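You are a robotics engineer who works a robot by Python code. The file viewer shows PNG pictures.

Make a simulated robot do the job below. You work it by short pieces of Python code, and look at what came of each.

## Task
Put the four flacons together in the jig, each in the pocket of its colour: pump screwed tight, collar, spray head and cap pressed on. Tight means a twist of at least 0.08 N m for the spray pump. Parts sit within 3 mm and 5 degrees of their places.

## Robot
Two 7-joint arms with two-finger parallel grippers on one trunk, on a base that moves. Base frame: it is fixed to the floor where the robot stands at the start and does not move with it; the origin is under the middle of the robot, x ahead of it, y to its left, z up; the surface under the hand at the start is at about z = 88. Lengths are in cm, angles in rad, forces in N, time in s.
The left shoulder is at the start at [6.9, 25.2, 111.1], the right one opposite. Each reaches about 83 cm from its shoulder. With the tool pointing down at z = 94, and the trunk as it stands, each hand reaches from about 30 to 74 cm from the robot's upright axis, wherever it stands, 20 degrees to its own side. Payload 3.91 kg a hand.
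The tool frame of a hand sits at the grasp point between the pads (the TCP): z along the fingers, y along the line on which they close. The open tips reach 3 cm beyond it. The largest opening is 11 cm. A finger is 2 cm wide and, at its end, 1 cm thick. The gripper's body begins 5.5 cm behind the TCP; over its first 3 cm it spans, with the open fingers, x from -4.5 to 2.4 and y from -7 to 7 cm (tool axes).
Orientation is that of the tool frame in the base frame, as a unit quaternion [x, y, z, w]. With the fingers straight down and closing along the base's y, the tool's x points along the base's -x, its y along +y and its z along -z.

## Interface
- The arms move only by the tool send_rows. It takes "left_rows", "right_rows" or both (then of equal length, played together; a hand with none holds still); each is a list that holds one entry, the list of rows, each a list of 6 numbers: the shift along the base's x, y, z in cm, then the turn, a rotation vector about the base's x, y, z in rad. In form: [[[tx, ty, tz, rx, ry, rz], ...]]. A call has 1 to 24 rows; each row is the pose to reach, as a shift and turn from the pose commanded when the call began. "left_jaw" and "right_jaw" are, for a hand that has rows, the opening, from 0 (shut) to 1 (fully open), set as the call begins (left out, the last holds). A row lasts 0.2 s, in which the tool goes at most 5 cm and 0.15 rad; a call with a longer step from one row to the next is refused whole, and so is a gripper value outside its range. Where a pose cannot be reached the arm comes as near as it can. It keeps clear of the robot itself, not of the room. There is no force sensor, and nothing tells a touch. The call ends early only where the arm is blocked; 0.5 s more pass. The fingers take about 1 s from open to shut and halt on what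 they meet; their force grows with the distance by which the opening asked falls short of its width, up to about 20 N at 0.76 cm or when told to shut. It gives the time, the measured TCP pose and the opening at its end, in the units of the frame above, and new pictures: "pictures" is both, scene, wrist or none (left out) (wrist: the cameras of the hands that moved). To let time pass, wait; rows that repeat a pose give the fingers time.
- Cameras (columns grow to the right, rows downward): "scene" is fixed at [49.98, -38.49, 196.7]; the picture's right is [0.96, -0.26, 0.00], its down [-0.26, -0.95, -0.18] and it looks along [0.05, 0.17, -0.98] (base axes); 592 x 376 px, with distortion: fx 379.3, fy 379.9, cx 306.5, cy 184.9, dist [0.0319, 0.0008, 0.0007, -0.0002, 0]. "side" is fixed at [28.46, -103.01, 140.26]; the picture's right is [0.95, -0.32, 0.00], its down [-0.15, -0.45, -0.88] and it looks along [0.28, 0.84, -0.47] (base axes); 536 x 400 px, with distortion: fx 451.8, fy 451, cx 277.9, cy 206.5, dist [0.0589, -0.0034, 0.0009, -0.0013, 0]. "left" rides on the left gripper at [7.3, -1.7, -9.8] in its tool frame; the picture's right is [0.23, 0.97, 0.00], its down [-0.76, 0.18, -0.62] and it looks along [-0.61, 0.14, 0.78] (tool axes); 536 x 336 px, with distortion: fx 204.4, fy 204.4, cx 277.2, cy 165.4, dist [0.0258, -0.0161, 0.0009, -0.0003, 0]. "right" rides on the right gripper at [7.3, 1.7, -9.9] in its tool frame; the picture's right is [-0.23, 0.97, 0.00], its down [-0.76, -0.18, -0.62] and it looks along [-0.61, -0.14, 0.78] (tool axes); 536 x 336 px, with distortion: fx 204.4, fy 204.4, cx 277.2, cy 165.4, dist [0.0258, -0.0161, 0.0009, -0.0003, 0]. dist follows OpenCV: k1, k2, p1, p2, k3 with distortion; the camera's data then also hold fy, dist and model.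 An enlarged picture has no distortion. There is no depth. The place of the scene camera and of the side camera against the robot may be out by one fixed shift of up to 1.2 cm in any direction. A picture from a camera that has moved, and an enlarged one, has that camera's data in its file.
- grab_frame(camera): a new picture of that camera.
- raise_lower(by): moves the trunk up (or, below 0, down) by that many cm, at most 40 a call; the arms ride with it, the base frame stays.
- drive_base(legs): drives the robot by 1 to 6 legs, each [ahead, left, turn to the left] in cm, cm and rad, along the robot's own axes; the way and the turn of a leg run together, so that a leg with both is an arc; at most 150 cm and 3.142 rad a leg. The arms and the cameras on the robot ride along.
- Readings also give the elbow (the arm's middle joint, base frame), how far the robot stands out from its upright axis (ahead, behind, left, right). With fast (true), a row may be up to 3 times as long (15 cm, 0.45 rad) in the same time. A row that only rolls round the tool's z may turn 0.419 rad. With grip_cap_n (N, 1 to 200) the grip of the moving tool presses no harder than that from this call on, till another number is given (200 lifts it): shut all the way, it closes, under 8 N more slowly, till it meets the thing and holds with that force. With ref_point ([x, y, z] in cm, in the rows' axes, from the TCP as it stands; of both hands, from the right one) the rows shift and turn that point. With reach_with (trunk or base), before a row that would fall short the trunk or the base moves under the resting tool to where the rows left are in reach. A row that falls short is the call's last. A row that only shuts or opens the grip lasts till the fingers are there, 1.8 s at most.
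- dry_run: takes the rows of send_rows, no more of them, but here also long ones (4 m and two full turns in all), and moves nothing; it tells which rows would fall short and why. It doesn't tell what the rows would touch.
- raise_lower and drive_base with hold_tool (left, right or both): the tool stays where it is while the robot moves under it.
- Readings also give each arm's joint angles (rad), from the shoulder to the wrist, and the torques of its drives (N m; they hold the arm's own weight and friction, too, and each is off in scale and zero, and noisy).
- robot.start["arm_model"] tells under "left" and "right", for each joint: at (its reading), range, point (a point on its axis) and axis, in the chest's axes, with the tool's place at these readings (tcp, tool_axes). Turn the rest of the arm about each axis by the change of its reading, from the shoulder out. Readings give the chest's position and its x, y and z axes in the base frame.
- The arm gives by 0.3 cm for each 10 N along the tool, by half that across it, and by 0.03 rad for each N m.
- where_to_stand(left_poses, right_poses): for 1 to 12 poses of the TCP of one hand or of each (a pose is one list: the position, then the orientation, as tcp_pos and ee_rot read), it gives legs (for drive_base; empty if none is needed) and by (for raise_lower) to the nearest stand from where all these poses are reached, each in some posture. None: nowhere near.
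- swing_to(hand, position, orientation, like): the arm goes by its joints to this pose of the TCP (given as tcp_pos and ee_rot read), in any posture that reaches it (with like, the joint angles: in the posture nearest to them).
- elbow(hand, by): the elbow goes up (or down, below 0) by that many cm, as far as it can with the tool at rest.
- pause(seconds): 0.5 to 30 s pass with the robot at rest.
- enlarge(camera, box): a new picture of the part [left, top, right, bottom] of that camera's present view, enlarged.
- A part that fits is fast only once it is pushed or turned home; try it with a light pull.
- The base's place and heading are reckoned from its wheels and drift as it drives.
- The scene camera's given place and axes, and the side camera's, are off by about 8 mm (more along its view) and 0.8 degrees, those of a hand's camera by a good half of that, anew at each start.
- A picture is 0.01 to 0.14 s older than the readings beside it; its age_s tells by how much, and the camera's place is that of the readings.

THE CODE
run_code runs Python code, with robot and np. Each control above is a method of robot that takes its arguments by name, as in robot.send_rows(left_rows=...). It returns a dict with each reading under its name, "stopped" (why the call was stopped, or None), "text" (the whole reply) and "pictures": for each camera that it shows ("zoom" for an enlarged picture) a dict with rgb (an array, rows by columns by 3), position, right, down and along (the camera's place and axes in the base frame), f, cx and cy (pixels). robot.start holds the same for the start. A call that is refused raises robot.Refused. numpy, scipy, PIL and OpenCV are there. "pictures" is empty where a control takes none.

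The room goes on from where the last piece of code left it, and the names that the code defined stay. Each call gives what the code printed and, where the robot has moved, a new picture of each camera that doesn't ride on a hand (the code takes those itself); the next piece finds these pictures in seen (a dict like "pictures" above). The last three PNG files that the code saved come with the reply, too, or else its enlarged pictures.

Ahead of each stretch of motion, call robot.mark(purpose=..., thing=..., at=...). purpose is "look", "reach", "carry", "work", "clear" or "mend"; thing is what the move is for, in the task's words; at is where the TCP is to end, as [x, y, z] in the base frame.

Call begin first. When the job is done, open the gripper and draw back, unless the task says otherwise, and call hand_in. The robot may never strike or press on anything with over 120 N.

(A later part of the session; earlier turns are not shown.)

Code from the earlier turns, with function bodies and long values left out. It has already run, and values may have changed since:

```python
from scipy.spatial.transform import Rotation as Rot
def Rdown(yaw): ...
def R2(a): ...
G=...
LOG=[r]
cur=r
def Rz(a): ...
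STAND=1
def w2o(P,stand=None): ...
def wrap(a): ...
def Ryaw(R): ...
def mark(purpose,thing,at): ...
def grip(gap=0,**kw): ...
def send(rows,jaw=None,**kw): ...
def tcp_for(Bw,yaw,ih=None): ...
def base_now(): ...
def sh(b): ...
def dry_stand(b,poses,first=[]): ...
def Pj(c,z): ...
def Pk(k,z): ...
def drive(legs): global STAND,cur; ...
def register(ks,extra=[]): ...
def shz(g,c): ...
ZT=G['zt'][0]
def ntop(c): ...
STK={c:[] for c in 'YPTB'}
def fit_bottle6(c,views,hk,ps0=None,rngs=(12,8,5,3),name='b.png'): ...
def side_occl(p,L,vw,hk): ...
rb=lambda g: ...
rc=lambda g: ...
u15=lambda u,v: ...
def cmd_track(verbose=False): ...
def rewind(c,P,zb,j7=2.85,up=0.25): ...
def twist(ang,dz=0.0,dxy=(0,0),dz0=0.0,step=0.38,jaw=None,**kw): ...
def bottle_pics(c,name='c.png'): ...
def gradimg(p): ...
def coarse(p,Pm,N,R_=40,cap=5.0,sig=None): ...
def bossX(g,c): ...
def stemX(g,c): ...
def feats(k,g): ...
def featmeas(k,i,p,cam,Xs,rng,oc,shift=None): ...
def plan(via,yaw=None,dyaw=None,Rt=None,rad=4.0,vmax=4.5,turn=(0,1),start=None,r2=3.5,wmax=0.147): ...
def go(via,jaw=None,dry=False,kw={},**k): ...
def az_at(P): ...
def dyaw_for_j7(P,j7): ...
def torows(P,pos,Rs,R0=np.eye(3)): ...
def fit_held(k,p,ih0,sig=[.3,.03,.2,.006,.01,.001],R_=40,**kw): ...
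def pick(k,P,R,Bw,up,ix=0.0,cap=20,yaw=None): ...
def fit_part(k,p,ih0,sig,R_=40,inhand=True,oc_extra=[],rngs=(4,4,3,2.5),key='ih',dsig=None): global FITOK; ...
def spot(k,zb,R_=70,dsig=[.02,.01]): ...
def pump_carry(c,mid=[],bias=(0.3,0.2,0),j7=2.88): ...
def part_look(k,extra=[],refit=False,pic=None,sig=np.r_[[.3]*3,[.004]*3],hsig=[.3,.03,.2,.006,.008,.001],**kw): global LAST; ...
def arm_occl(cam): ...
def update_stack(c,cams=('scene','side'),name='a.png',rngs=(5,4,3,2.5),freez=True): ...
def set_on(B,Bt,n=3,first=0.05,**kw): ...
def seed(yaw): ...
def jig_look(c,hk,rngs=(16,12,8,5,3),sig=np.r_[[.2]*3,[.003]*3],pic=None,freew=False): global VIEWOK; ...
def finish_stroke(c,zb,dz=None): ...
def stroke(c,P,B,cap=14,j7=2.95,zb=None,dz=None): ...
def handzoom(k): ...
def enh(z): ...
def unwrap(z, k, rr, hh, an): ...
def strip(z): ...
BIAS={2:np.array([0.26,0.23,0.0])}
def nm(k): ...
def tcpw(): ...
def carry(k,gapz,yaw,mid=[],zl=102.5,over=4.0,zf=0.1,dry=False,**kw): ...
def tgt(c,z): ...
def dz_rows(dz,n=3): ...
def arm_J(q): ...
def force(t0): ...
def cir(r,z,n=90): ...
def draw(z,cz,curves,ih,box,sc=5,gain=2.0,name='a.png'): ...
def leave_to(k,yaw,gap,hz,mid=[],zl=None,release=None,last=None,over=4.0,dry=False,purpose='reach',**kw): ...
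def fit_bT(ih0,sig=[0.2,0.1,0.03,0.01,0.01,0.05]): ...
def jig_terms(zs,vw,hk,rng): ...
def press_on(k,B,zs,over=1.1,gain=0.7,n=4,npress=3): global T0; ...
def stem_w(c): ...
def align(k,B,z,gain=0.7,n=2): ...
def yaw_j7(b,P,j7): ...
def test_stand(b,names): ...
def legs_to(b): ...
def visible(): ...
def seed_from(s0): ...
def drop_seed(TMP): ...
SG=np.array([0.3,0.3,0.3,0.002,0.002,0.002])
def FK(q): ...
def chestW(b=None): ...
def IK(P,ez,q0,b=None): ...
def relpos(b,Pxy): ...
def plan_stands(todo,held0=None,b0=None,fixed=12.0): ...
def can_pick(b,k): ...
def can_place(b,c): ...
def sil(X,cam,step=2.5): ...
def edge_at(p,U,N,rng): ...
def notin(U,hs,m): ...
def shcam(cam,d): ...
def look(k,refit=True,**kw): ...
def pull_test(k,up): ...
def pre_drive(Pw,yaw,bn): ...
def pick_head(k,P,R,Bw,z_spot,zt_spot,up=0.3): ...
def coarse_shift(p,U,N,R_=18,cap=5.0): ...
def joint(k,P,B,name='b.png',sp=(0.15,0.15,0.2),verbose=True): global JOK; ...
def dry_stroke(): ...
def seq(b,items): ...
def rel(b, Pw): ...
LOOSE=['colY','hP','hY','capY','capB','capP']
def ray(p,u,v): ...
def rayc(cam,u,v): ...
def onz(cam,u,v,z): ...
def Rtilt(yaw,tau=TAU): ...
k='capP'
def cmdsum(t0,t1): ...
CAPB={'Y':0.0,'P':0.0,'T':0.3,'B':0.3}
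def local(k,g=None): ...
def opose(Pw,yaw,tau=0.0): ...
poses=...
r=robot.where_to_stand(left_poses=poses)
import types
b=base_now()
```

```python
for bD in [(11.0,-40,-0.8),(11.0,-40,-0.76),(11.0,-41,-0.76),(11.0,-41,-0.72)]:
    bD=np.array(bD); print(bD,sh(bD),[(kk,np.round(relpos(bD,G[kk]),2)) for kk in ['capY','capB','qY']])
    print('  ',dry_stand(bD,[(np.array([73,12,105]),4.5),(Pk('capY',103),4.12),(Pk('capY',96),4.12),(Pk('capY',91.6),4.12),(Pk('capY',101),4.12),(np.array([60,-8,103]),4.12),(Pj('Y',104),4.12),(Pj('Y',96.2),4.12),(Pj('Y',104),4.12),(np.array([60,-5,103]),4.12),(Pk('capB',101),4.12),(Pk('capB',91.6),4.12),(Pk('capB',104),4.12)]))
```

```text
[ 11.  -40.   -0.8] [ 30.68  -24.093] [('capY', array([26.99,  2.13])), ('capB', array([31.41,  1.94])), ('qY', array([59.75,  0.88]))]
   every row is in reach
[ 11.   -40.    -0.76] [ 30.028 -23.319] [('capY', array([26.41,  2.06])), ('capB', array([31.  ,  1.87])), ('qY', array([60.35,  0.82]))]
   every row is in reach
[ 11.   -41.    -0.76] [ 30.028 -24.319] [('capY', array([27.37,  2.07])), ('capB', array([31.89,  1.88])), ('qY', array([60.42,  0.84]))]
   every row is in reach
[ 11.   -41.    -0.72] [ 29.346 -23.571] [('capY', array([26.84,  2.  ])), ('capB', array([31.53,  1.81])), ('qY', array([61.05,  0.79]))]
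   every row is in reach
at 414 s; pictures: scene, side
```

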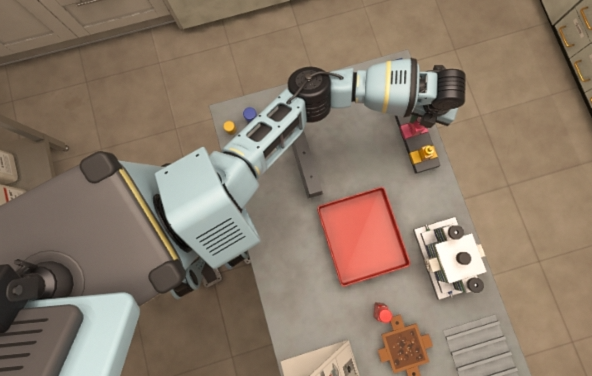

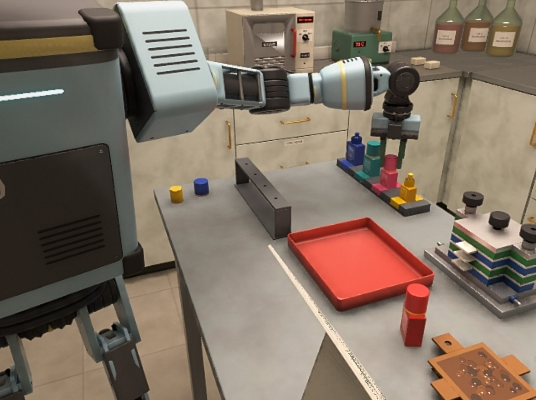

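```python
bD=np.array((11.0,-40,-0.78))
def arc_to(b):
    b0=base_now(); d=R2(-b0[2])@(np.array(b[:2])-b0[:2]); th=wrap(b[2]-b0[2])
    a=R2(-th/2)@d/np.sinc(th/2/np.pi); return [[float(a[0]),float(a[1]),float(th)]]
k='capY'
Hp,yp=pre_drive([G[k][0]+1.0,G[k][1]-0.3,102.0],4.12,bD); print(Hp,yp,arc_to(bD))
P0=tcpw(); via=[[P0[0],P0[1],105.0],list(Hp)]
go(via,yaw=yp,dry=True,turn=(0.2,1))
g0=cur['left_finger_gap']; mark('clear',nm('capP'),[P0[0],P0[1],105]); grip(5.1); assert cur['left_finger_gap']>g0+1.2
mark('reach',nm(k),list(Pk(k,ZT+4.2)))
P0=tcpw(); go([[P0[0],P0[1],105.0],list(Hp)],yaw=yp,turn=(0.2,1))
update_stack('P',rngs=(3,2.5,2,2),name='a.png'); print(G['qP'],STK['P'])
```

```text
[ 54.37   -6.191 102.   ] 3.617 [[9.203390096908537, -4.830406067488175, 0.5030000000000001]]
12 rows: every row is in reach
t 414.1 tcp(w) [ 89.93  -11.507  98.4  ] yaw -2.161 zax [0. 0.] gap 5.05 stopped None 
  q [-0.773, 1.012, 1.316, 1.155, 1.192, -1.677, -1.831] tau [-2.23, 9.27, 8.59, 2.9, -0.04, -0.06, 0.12] elbow [59.73, -4.97, 115.03] chest z 124.61
t 417.0 tcp(w) [ 54.567  -6.113 101.83 ] yaw -2.666 zax [0. 0.] gap 5.05 stopped None 
  q [-1.0, -0.052, 1.621, 2.466, 1.368, -1.861, -2.147] tau [-8.96, 1.95, 7.78, 2.03, 0.02, -0.11, 0.09] elbow [27.44, 5.74, 112.35] chest z 124.41
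P flacon - pocket [ 0.013  0.084 -0.004] top part capP [-0.021 -0.009  0.203] [0.013 0.013 0.012]
[ 89.819 -11.264   0.044] [('pP', 0.12879337463090781), ('colP', 0.1513014272374017), ('hP', 1.96), ('capP', 0.20315989414924548)]
at 417 s; pictures: scene, side, a.png
```

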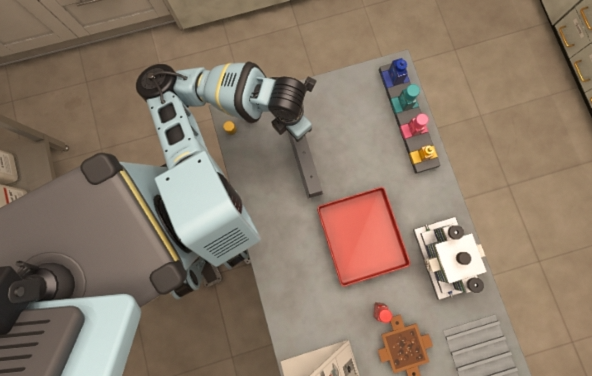

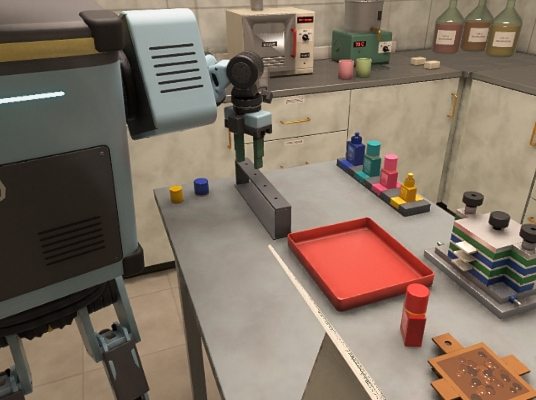

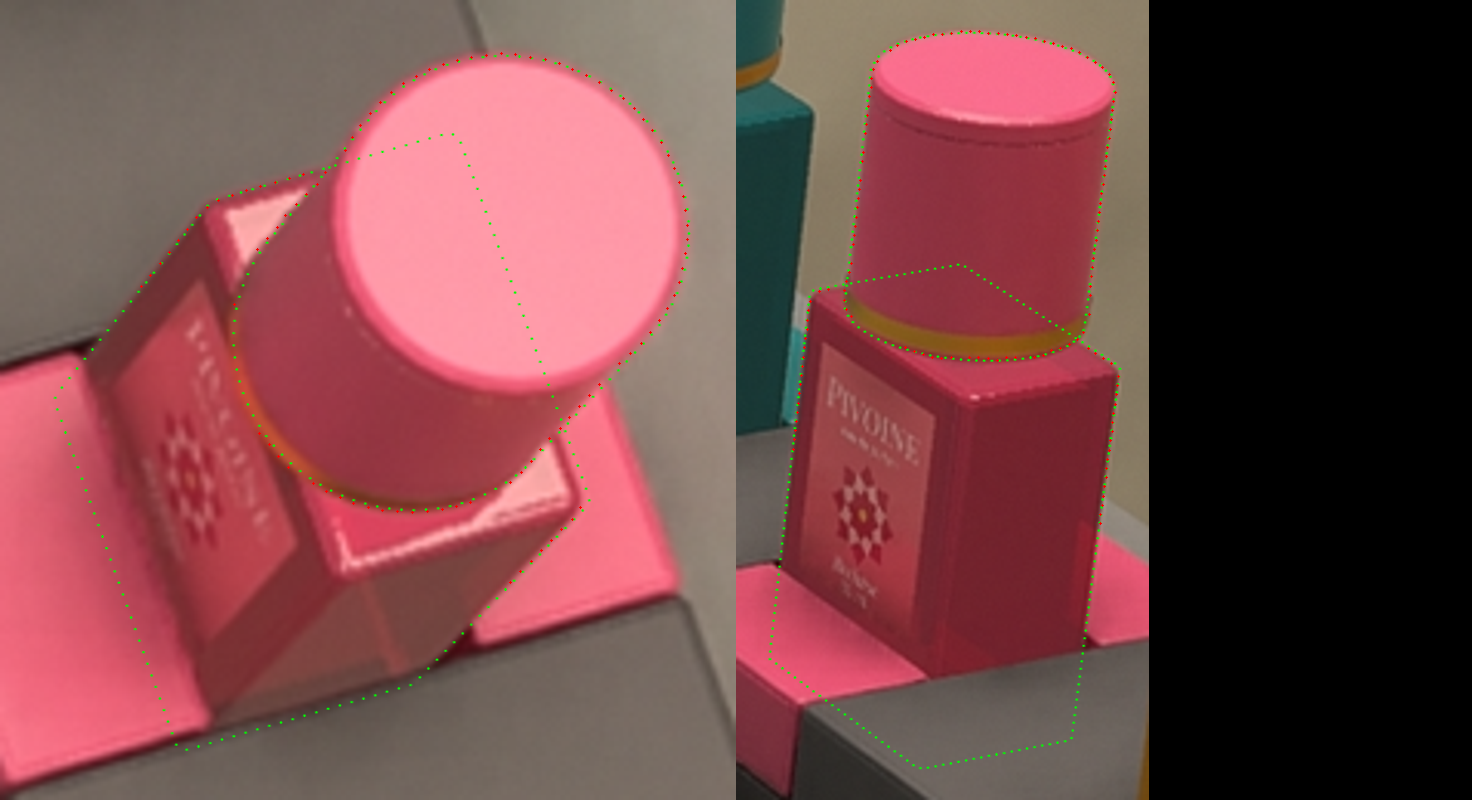

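```python
print(dry_stand(bD,[(Pk('capY',96),4.12),(Pk('capY',91.6),4.12),(Pk('capY',101),4.12),(np.array([60,-8,103]),4.12),(Pj('Y',104),4.12),(Pj('Y',96.2),4.12)]))
drive(arc_to(bD))
print(base_now(), tcpw())
visible()
vw,L,zs=register(['capY','capB'])
print(base_now(), tcpw())
```

```text
every row is in reach
t 419.2 tcp(w) [ 38.326   2.096 101.92 ] yaw -2.159 zax [0.002 0.001] gap 5.05 stopped None 
  q [-1.002, -0.052, 1.621, 2.466, 1.37, -1.862, -2.145] tau [-8.47, 2.06, 7.83, 2.21, -0.03, -0.05, 0.04] elbow [8.66, -0.2, 112.55] chest z 124.37
[10.07, -39.57, -0.797] None
[ 10.88  -39.485  -0.779] [ 38.326   2.096 101.92 ]
drift [0.535 1.419 0.037] [array([ 1.3, -0.1]), array([-1.4, -0.2])]
w7 [0.257 0.994 0.017] [ 0.    -0.032  0.04  -0.003  0.     0.   ] [('capY', 136, 0.18), ('capB', 144, 0.4)]
[ 10.757 -39.43   -0.78 ] [ 38.237   2.128 101.92 ]
at 419 s; pictures: scene, side, a.png
```

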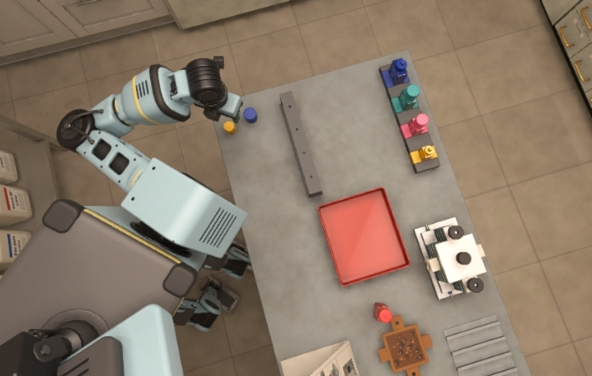

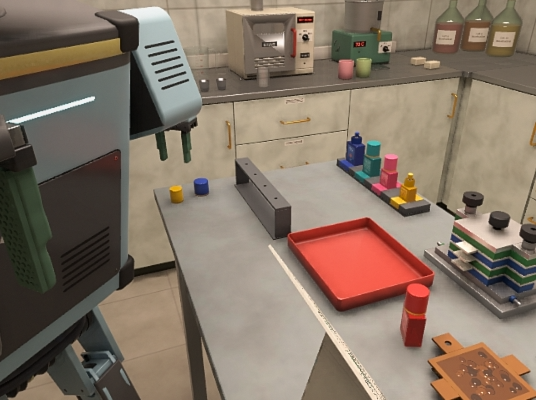

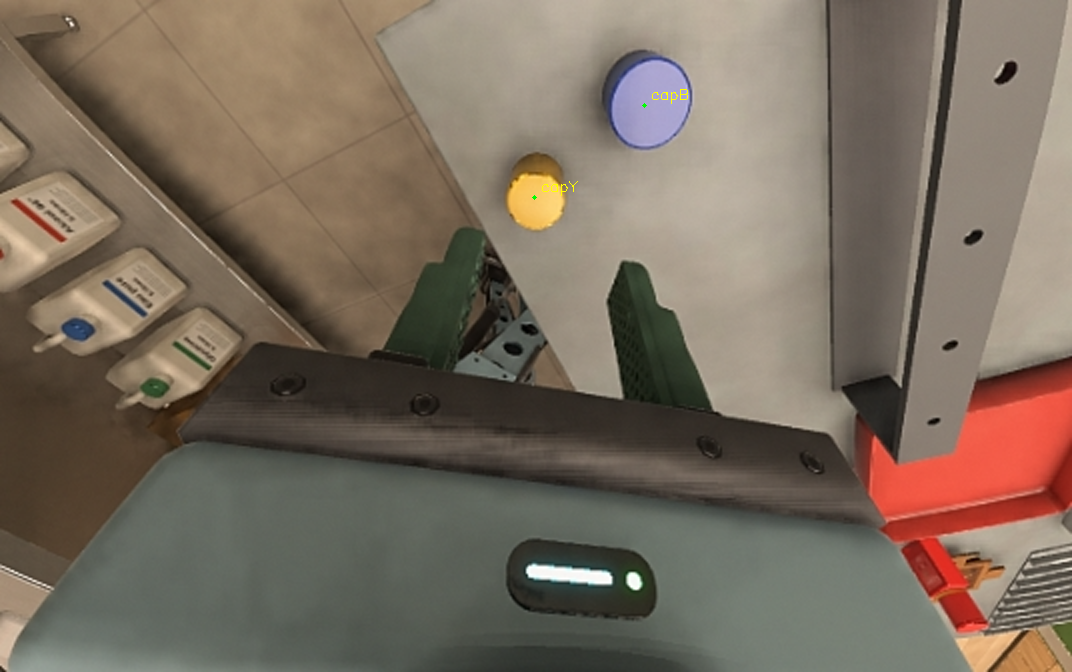

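```python
P,R,Bw=spot(k,ZT); print(R)
Bw[2]=ZT
Pt=Bw-Rdown(Ryaw(R))@np.array([0,0.025,4.3])
t=robot.dry_run(left_rows=[torows(P,[Pt],[np.eye(3)])])['text']; print(t, Pt-P)
if FITOK and 'every row' in t and np.linalg.norm(Bw[:2]-G[k][:2])<0.4:
    zh=pick(k,P,R,Bw,1.3,ix=0,cap=20)
    print(G['ih'],cur['left_finger_gap'],FITOK)
```

```text
part in tool [-0.53  -0.742 14.181 -0.001  0.     0.   ] [0.025 0.007 0.067] dims [1.546 3.586] shift [ 0. -2.] 4.9 151 0.2 ok
seen at [37.175  2.16  87.699] expected [37.154  2.109 87.684] tool [ 38.069   2.184 101.881]
[[ 0.553  0.833  0.001]
 [ 0.833 -0.553  0.001]
 [ 0.001  0.001 -1.   ]]
every row is in reach [-0.914 -0.01  -9.898]
t 420.9 tcp(w) [37.175  2.23  91.86 ] yaw -2.160 zax [0.002 0.001] gap 5.05 stopped None 
  q [-0.887, -0.169, 1.347, 2.377, 1.04, -1.702, -2.297] tau [-7.85, 1.45, 7.05, 3.63, -0.19, 0.01, 0.07] elbow [7.25, -4.49, 108.3] chest z 124.34
t 421.7 tcp(w) [37.204  2.28  91.93 ] yaw -2.160 zax [0.002 0.001] gap 2.95 stopped None 
  q [-0.887, -0.168, 1.346, 2.377, 1.038, -1.702, -2.295] tau [-8.79, 1.29, 7.54, 3.76, -0.12, 0.08, 0.0] elbow [7.0, -4.28, 108.48] chest z 124.34
part in tool [-0.045  0.022  4.217  0.002  0.    -0.   ] [0.013 0.008 0.033] dims [1.546 3.586] shift [0. 4.] 4.9 96 0.14 ok
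[-0.045  0.022  4.217  0.002  0.    -0.   ] 2.95 True
at 422 s; pictures: scene, side, b.png, c.png
```

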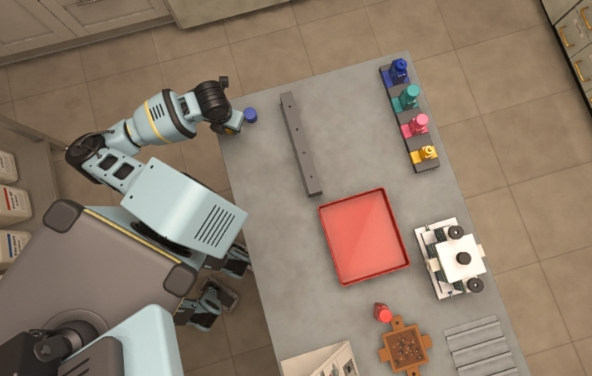

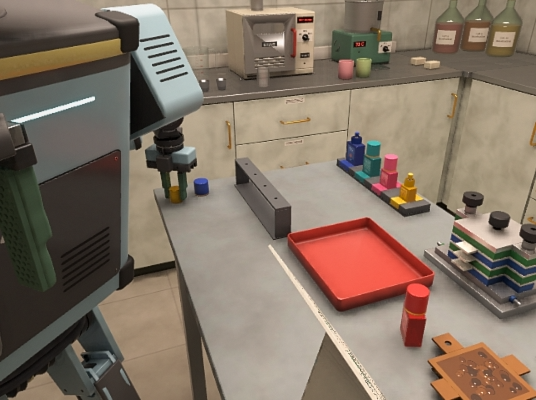

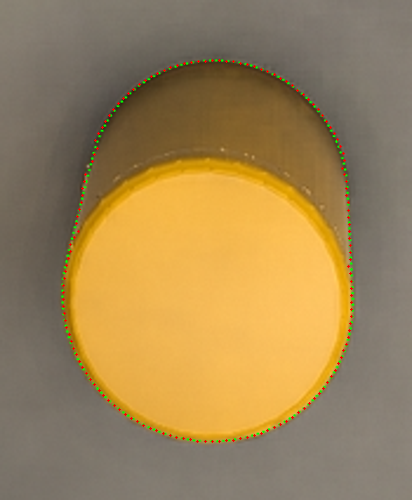

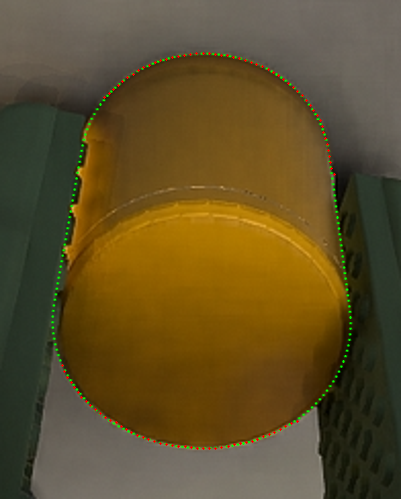

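```python
LOOSE.remove('capY'); BIAS[7]=np.array([0.05,0.2,-0.1])
c='Y'; q=G['qY']; gapz=3.6
Pt=tcp_for(np.array([q[0],q[1],shz(G,c)+gapz]),4.12)-BIAS[7]; P0=tcpw()
via=[[P0[0]+1.0,P0[1],102.5],[Pt[0],Pt[1],Pt[2]+3.5],list(Pt)]; print(np.round(via,2))
go(via,yaw=4.12,dry=True)
mark('carry',nm(k),[Pt[0],Pt[1],Pt[2]-gapz+0.2])
go(via,yaw=4.12)
P,B,Ro=look(k,sig=np.r_[[.6]*3,[.004]*3]); print('true - reading',P-tcpw())
```

```text
[[ 38.2    2.28 102.5 ]
 [ 90.21 -19.64 104.63]
 [ 90.21 -19.64 101.13]]
18 rows: every row is in reach
t 425.7 tcp(w) [ 90.428 -19.589 101.07 ] yaw -2.160 zax [ 0.003 -0.001] gap 2.95 stopped None 
  q [-0.991, 1.955, 0.759, 0.874, 1.99, -1.304, -1.805] tau [9.08, 5.85, 7.26, -0.8, 0.0, -0.22, 0.08] elbow [61.08, -12.93, 126.96] chest z 124.35
v176 [ 0.48  -0.266 -0.041 -0.006 -0.009 -0.014] seed [0. 0. 0.] inliers 100 108 ok [('jlP', 11, 0.46), ('jlY', 33, 0.48), ('jrY', 68, 0.45), ('qY', 30, 0.65)]
part in tool [-0.045  0.018  4.202  0.    -0.    -0.   ] [0.014 0.009 0.033] dims [1.546 3.586] shift [0. 1.] 4.3 92 0.17 ok
tool [ 90.617 -19.667 101.103] yaw -2.1532 | part bottom [ 90.542 -19.714  96.902] axis [0.016 0.   ] yaw -2.1532 | target - part [-0.285  0.223]
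bottom above shoulder 3.689
joint: coarse [1. 1.] shift [-0.047  0.02  -0.035] +- [0.006 0.005 0.008] side [-0.019  0.033] [('h', 37, 0.1), ('p', 113, 0.41), ('s', 115, 0.32), ('s', 27, 0.14)] ok
   target - part [-0.238  0.202] bottom above shoulder 3.654
view/fit ok (np.True_, np.True_)
true - reading [ 0.142 -0.058 -0.002]
at 426 s; pictures: scene, side, b.png
```

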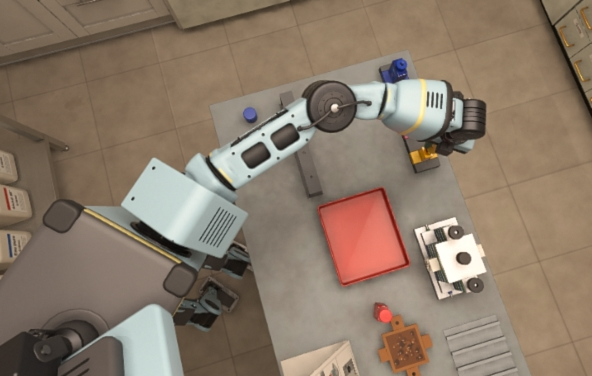

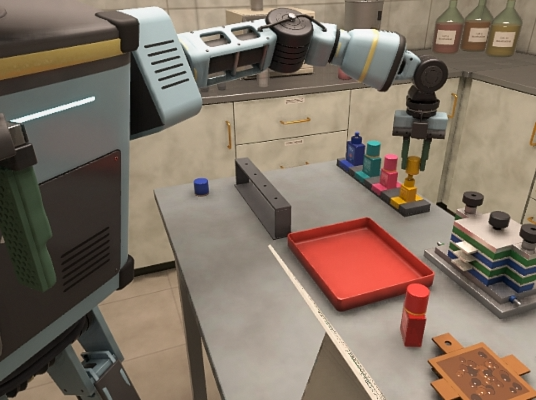

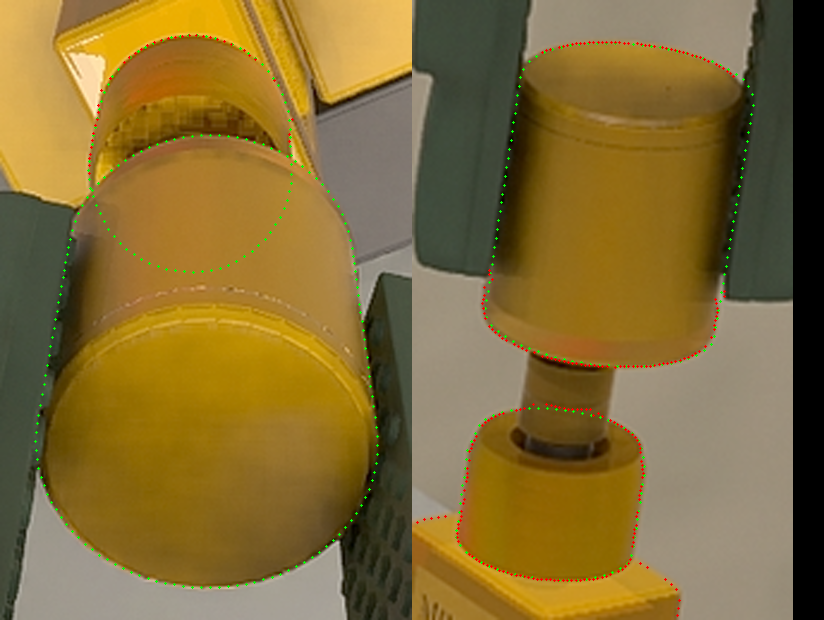

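```python
align(k,B,2.15,gain=0.7,n=3)
P,B,Ro=look(k,sig=SG)
```

```text
t 426.8 tcp(w) [ 90.178 -19.603  99.75 ] yaw -2.160 zax [ 0.003 -0.001] gap 2.95 stopped None 
  q [-0.988, 1.976, 0.656, 0.88, 2.068, -1.243, -1.819] tau [9.01, 5.82, 5.96, -1.55, -0.01, 0.0, 0.13] elbow [61.11, -13.31, 127.34] chest z 124.48
v177 [ 0.397 -0.074 -0.134 -0.007 -0.007 -0.013] seed [ 0.466 -0.259 -0.04 ] inliers 99 98 ok [('jlP', 11, 0.27), ('jlY', 24, 0.09), ('jrY', 68, 0.3), ('qY', 29, 0.97)]
part in tool [-0.045  0.02   4.204 -0.    -0.001 -0.   ] [0.014 0.008 0.037] dims [1.546 3.586] shift [0. 0.] 4.4 99 0.17 ok
tool [ 90.344 -19.619  99.759] yaw -2.151 | part bottom [ 90.276 -19.677  95.556] axis [0.015 0.003] yaw -2.151 | target - part [-0.019  0.186]
bottom above shoulder 2.344
joint: coarse [1. 0.] shift [-0.036  0.024 -0.001] +- [0.006 0.005 0.008] side [-0.013  0.024] [('h', 37, 0.15), ('p', 114, 0.4), ('s', 82, 0.21), ('s', 28, 0.41)] ok
   target - part [0.018 0.162] bottom above shoulder 2.343
view/fit ok (np.True_, np.True_)
at 427 s; pictures: scene, side, b.png
```

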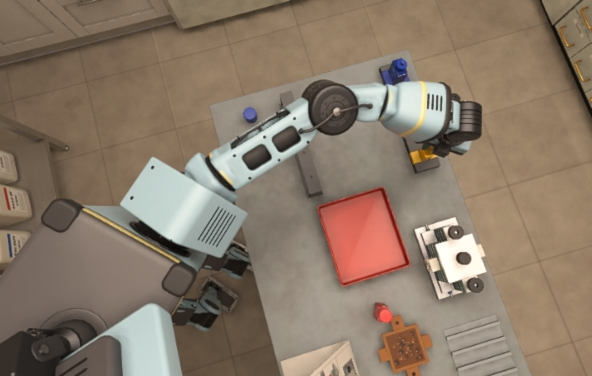

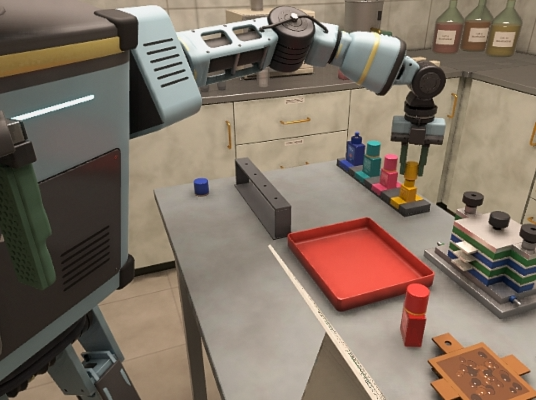

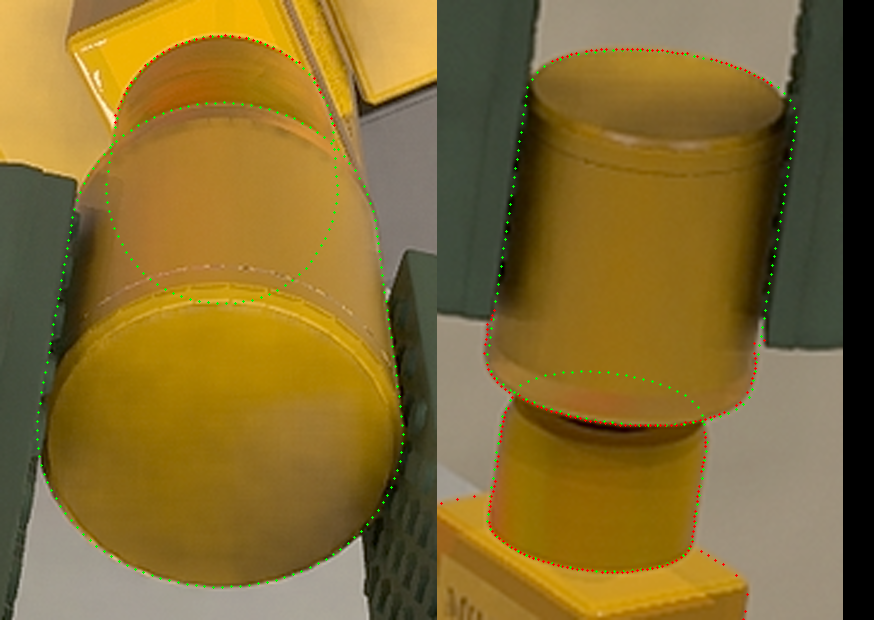

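```python
align(k,B,2.02,gain=0.75,n=2)
P,B,Ro=look(k,sig=SG)
```

```text
t 427.4 tcp(w) [ 90.164 -19.384  99.25 ] yaw -2.160 zax [0.002 0.001] gap 2.95 stopped None 
  q [-0.998, 1.976, 0.658, 0.873, 2.073, -1.236, -1.824] tau [9.22, 5.72, 6.59, -1.51, -0.05, -0.02, 0.04] elbow [61.39, -13.15, 126.97] chest z 124.45
v178 [ 0.305 -0.094 -0.05  -0.007 -0.007 -0.016] seed [ 0.432 -0.168 -0.087] inliers 91 88 ok [('jlP', 9, 0.28), ('jlY', 18, 0.06), ('jrY', 68, 0.3), ('qY', 24, 0.59)]
part in tool [-0.039  0.021  4.195  0.001 -0.001 -0.   ] [0.014 0.008 0.037] dims [1.546 3.586] shift [0. 0.] 3.8 102 0.21 ok
tool [ 90.337 -19.448  99.315] yaw -2.1507 | part bottom [ 90.265 -19.496  95.121] axis [0.015 0.002] yaw -2.1507 | target - part [-0.008  0.005]
bottom above shoulder 1.909
joint: coarse [ 2. -1.] shift [-0.034  0.019 -0.004] +- [0.006 0.005 0.008] side [-0.011  0.026] [('h', 29, 0.14), ('p', 114, 0.35), ('s', 78, 0.19), ('s', 31, 0.37)] ok
   target - part [ 0.026 -0.014] bottom above shoulder 1.905
view/fit ok (np.True_, np.True_)
at 427 s; pictures: scene, side, b.png
```

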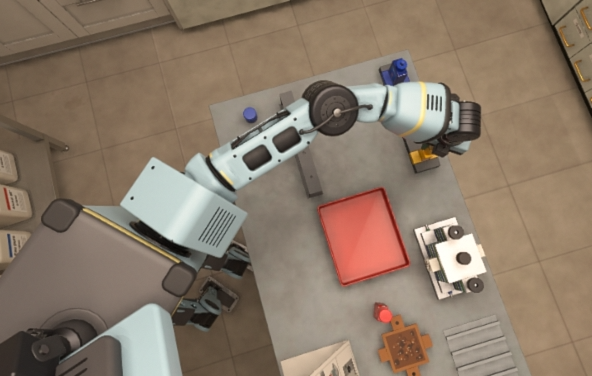

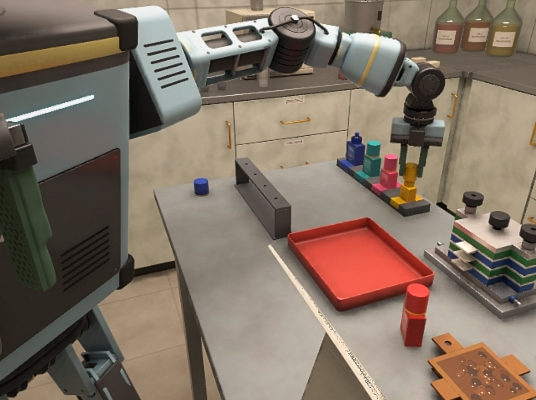

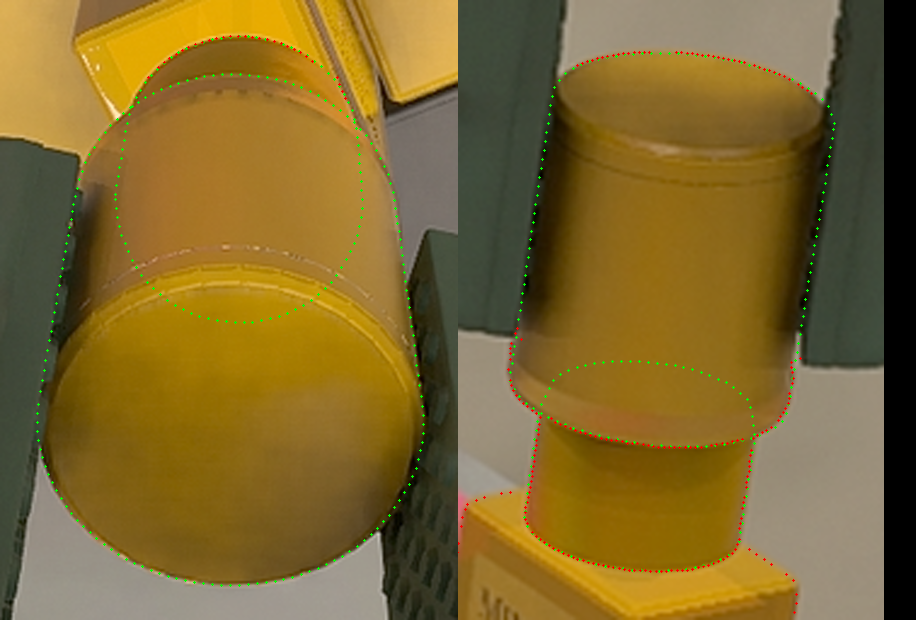

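```python
F=press_on(k,B,0.13,over=1.2,gain=0.0,n=4)
P,B,Ro=look(k,sig=SG)
```

```text
t 429.1 tcp(w) [ 90.194 -19.403  97.51 ] yaw -2.155 zax [0.006 0.001] gap 2.96 stopped None 
  q [-1.052, 2.012, 0.604, 0.834, 2.166, -1.176, -1.859] tau [2.89, 3.12, 0.86, 0.71, 0.24, 0.52, 0.04] elbow [61.84, -14.71, 126.63] chest z 124.46
force est [-4.8 -2.5 17.8] by j1,j3 14.0 23.7
v179 [ 0.338 -0.144 -0.07  -0.007 -0.006 -0.014] seed [ 0.39  -0.143 -0.074] inliers 90 85 ok [('jlP', 6, 0.18), ('jlY', 17, 0.08), ('jrY', 69, 0.34), ('qY', 6, 1.19)]
part in tool [-0.019  0.028  4.     0.001 -0.    -0.   ] [0.013 0.007 0.035] dims [1.546 3.586] shift [0. 5.] 4.2 102 0.18 ok
tool [ 90.324 -19.53   97.381] yaw -2.1479 | part bottom [ 90.288 -19.565  93.381] axis [0.012 0.002] yaw -2.1479 | target - part [-0.031  0.074]
bottom above shoulder 0.169
joint: coarse None shift [-0.097 -0.041  0.009] +- [0.074 0.099 0.061] side [ 0.028 -0.012] [('h', 0, None), ('p', 107, 0.31), ('s', 0, None), ('s', 18, 0.28)] DOUBT
   target - part [0.066 0.115] bottom above shoulder 0.178
view/fit ok (np.True_, np.True_)
at 429 s; pictures: scene, side, b.png
```

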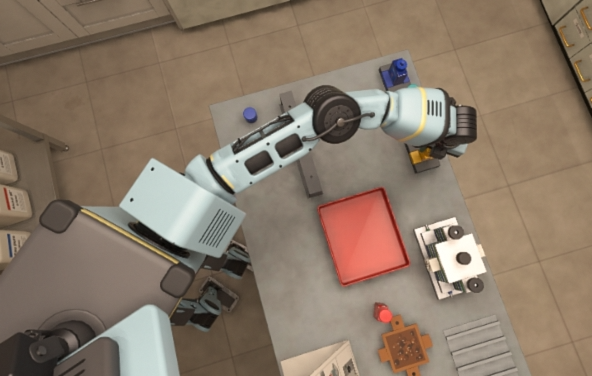

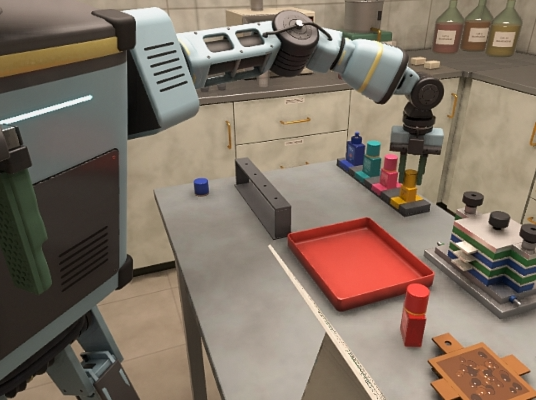

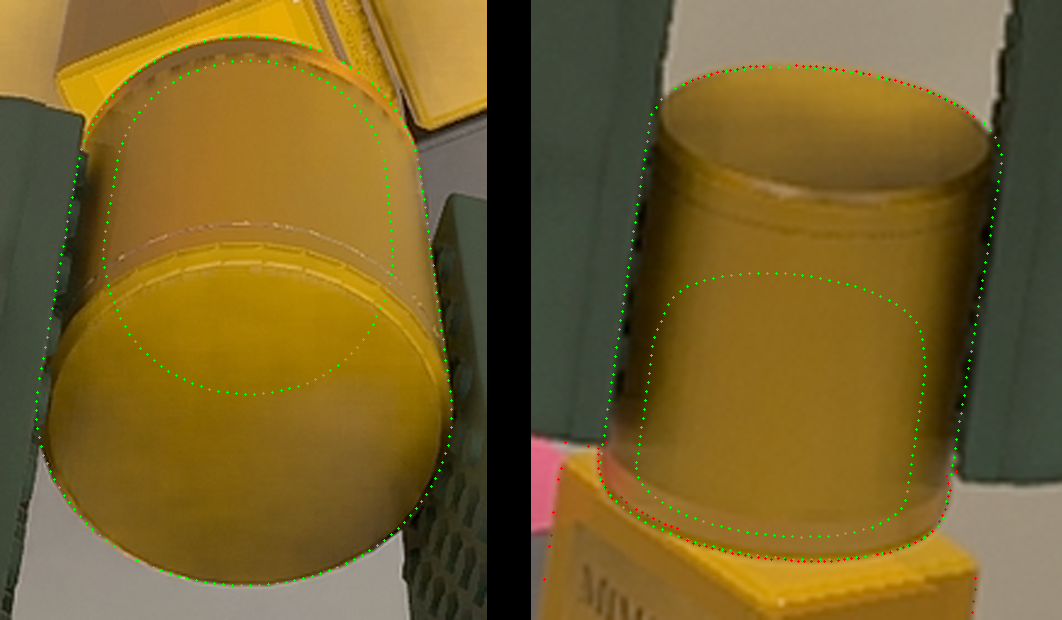

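```python
rise=pull_test(k,1.42)
```

```text
t 430.2 tcp(w) [ 90.183 -19.293  97.92 ] yaw -2.157 zax [0. 0.] gap 2.96 stopped None 
  q [-1.018, 2.002, 0.597, 0.853, 2.147, -1.19, -1.848] tau [9.39, 5.15, 6.56, -1.54, -0.09, 0.09, 0.05] elbow [61.43, -14.19, 126.67] chest z 124.45
force est [ 0.1 -0.6 -0. ] by j1,j3 -0.4 0.1
tool rose 0.41
at 430 s; pictures: scene, side, c.png
```

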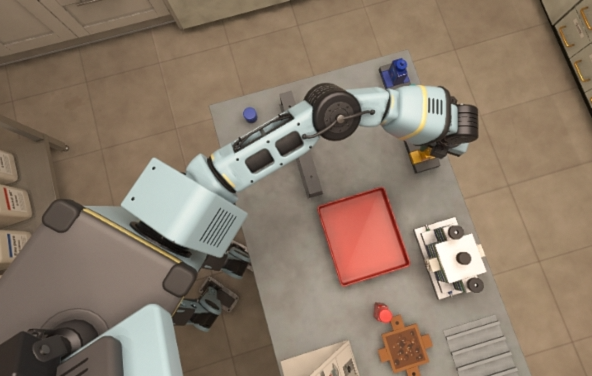

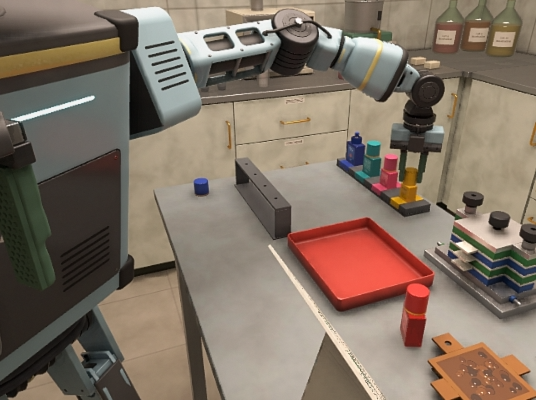

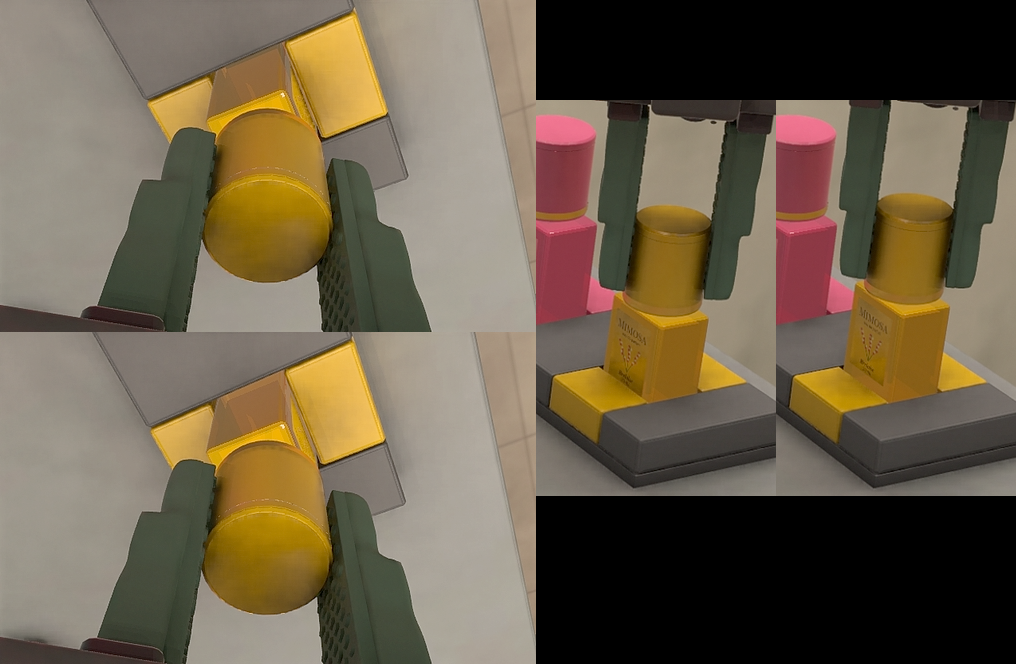

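```python
send(dz_rows(-0.42,2)); print(force(T0))
STK['Y'].append(('capY',0.18))
k='capB'
leave_to(k,4.12,5.8,96.2,zl=104,mid=[[54,-0.8,103]],over=5.0,dry=True)
leave_to(k,4.12,5.8,96.2,zl=104,mid=[[54,-0.8,103]],over=5.0,release=5.2,last='capY')
CAPB['B']=0.0
P,R,Bw=spot(k,ZT); print(R)
update_stack('Y',rngs=(3,2.5,2,2),name='a.png'); print(G['qY'],STK['Y'])
```

```text
t 430.9 tcp(w) [ 90.154 -19.374  97.37 ] yaw -2.157 zax [0. 0.] gap 2.96 stopped None 
  q [-1.035, 2.005, 0.6, 0.848, 2.155, -1.182, -1.852] tau [8.93, 5.69, 6.24, -1.79, 0.1, 0.19, 0.01] elbow [61.55, -14.03, 126.69] chest z 124.46
force est [-1.1 -0.7  1.1] by j1,j3 0.6 1.4
[-1.063 -0.73   1.054]
17 rows: every row is in reach
t 431.6 tcp(w) [ 90.256 -19.502  97.45 ] yaw -2.157 zax [0. 0.] gap 5.25 stopped None 
  q [-1.038, 2.005, 0.6, 0.848, 2.157, -1.18, -1.854] tau [9.52, 5.05, 5.91, -1.49, -0.04, 0.04, 0.06] elbow [61.45, -13.96, 126.65] chest z 124.46
t 435.4 tcp(w) [43.785  4.604 96.1  ] yaw -2.164 zax [-0.002 -0.005] gap 5.85 stopped None 
  q [-0.93, 0.108, 1.422, 2.276, 1.183, -1.772, -2.152] tau [-7.79, 2.71, 8.6, 3.31, -0.12, 0.0, 0.15] elbow [13.19, 2.12, 110.16] chest z 124.5
part in tool [ 0.047  0.155  8.36  -0.     0.004  0.   ] [0.029 0.01  0.062] dims [1.895 3.591] shift [1. 0.] 4.6 159 0.18 ok
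seen at [43.885  4.484 87.714] expected [43.832  4.434 87.684] tool [43.739  4.551 96.074]
[[ 0.561  0.828 -0.001]
 [ 0.828 -0.561 -0.002]
 [-0.002  0.    -1.   ]]
Y flacon - pocket [ 0.072  0.029 -0.009] top part capY [-0.02   0.001  0.215] [0.012 0.011 0.01 ]
[ 90.269 -19.53    0.038] [('pY', 0.1631997081745707), ('colY', 0.19012185981056676), ('hY', 1.941036365227596), ('capY', 0.21491411824318532)]
at 435 s; pictures: scene, side, b.png, a.png
```

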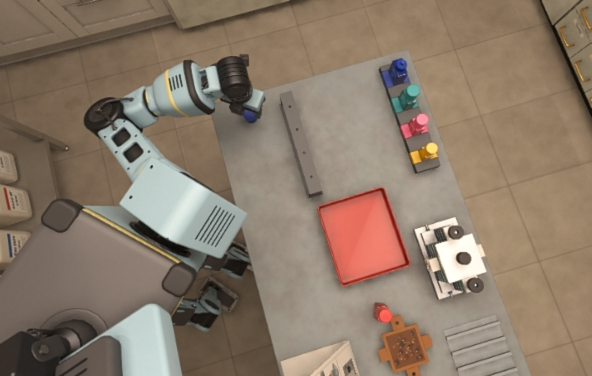

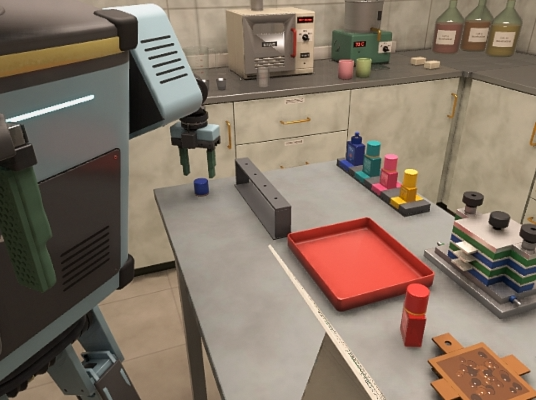

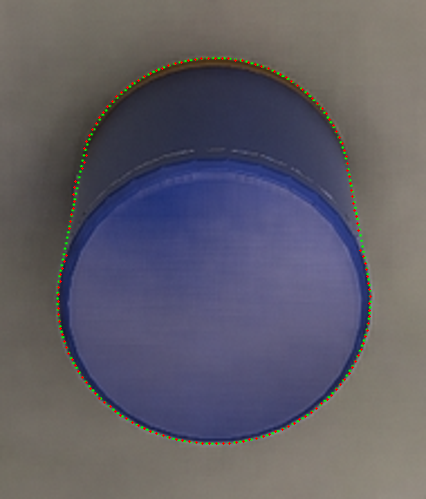

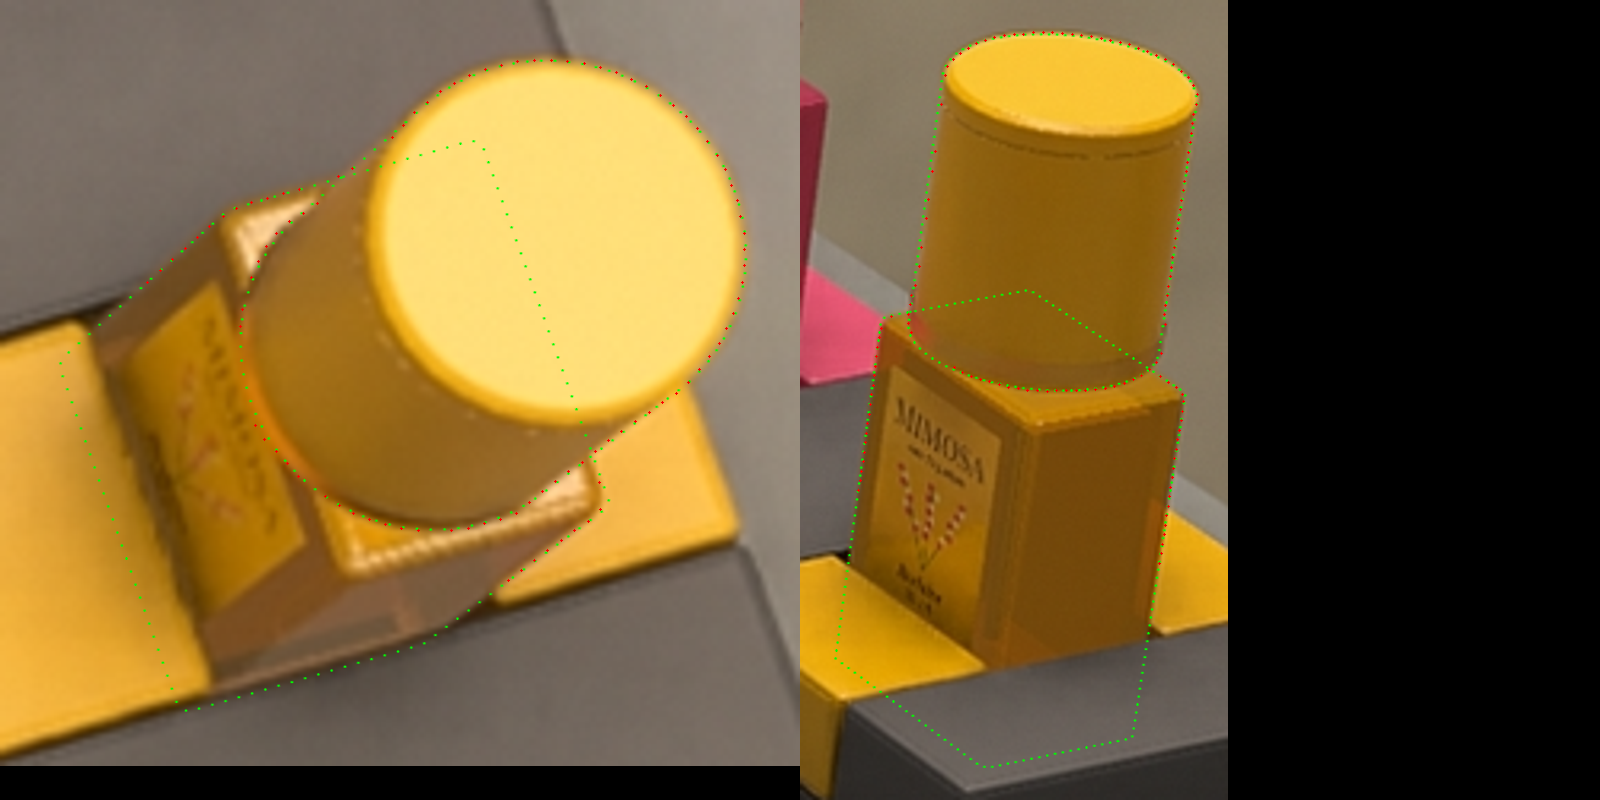

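```python
zh=pick(k,P,R,Bw,1.3,ix=0,cap=20)
print(G['ih'],cur['left_finger_gap'],FITOK)
LOOSE.remove('capB')
bF=np.array((10.6,-25.5,-1.1)); print(sh(bF),relpos(bF,G['qB']),arc_to(bF))
print(dry_stand(bF,[(np.array([55,8,103]),3.8),(np.array([75,6.5,106]),4.0),(Pj('B',107),4.12),(Pj('B',103),4.12),(Pj('B',98.6),4.12)]))
update_stack('B',rngs=(3,2.5,2,2),name='a.png'); print(G['qB'],STK['B'])
```

```text
t 436.6 tcp(w) [43.694  4.702 92.05 ] yaw -2.164 zax [-0.002 -0.005] gap 5.85 stopped None 
  q [-0.881, 0.08, 1.325, 2.229, 1.08, -1.705, -2.194] tau [-7.63, 3.56, 7.85, 3.35, -0.16, 0.08, 0.08] elbow [13.5, 1.17, 108.38] chest z 124.41
t 437.4 tcp(w) [43.723  4.733 92.04 ] yaw -2.164 zax [-0.002 -0.005] gap 3.74 stopped None 
  q [-0.881, 0.082, 1.325, 2.227, 1.08, -1.705, -2.194] tau [-7.93, 2.68, 8.29, 3.19, -0.08, -0.01, 0.07] elbow [13.5, 1.17, 108.38] chest z 124.41
part in tool [ 0.013  0.018  4.327 -0.     0.     0.   ] [0.012 0.009 0.025] dims [1.895 3.591] shift [-1. -1.] 4.7 113 0.12 ok
[ 0.013  0.018  4.327 -0.     0.     0.   ] 3.74 True
[ 34.102 -16.119] (np.float64(59.05829938983483), np.float64(1.4777269005668359)) [[-11.39017233995123, 8.142556303139484, -0.3221701665596197]]
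every row is in reach
B flacon - pocket [-0.    -0.033  0.001] top part hB [0.019 0.031 1.927] [0.012 0.015 0.011]
[88.996  5.671  0.048] [('pB', 0.11478188252953626), ('colB', 0.1407338880194919), ('hB', 1.9270999325955482)]
at 437 s; pictures: scene, side, c.png, a.png
```

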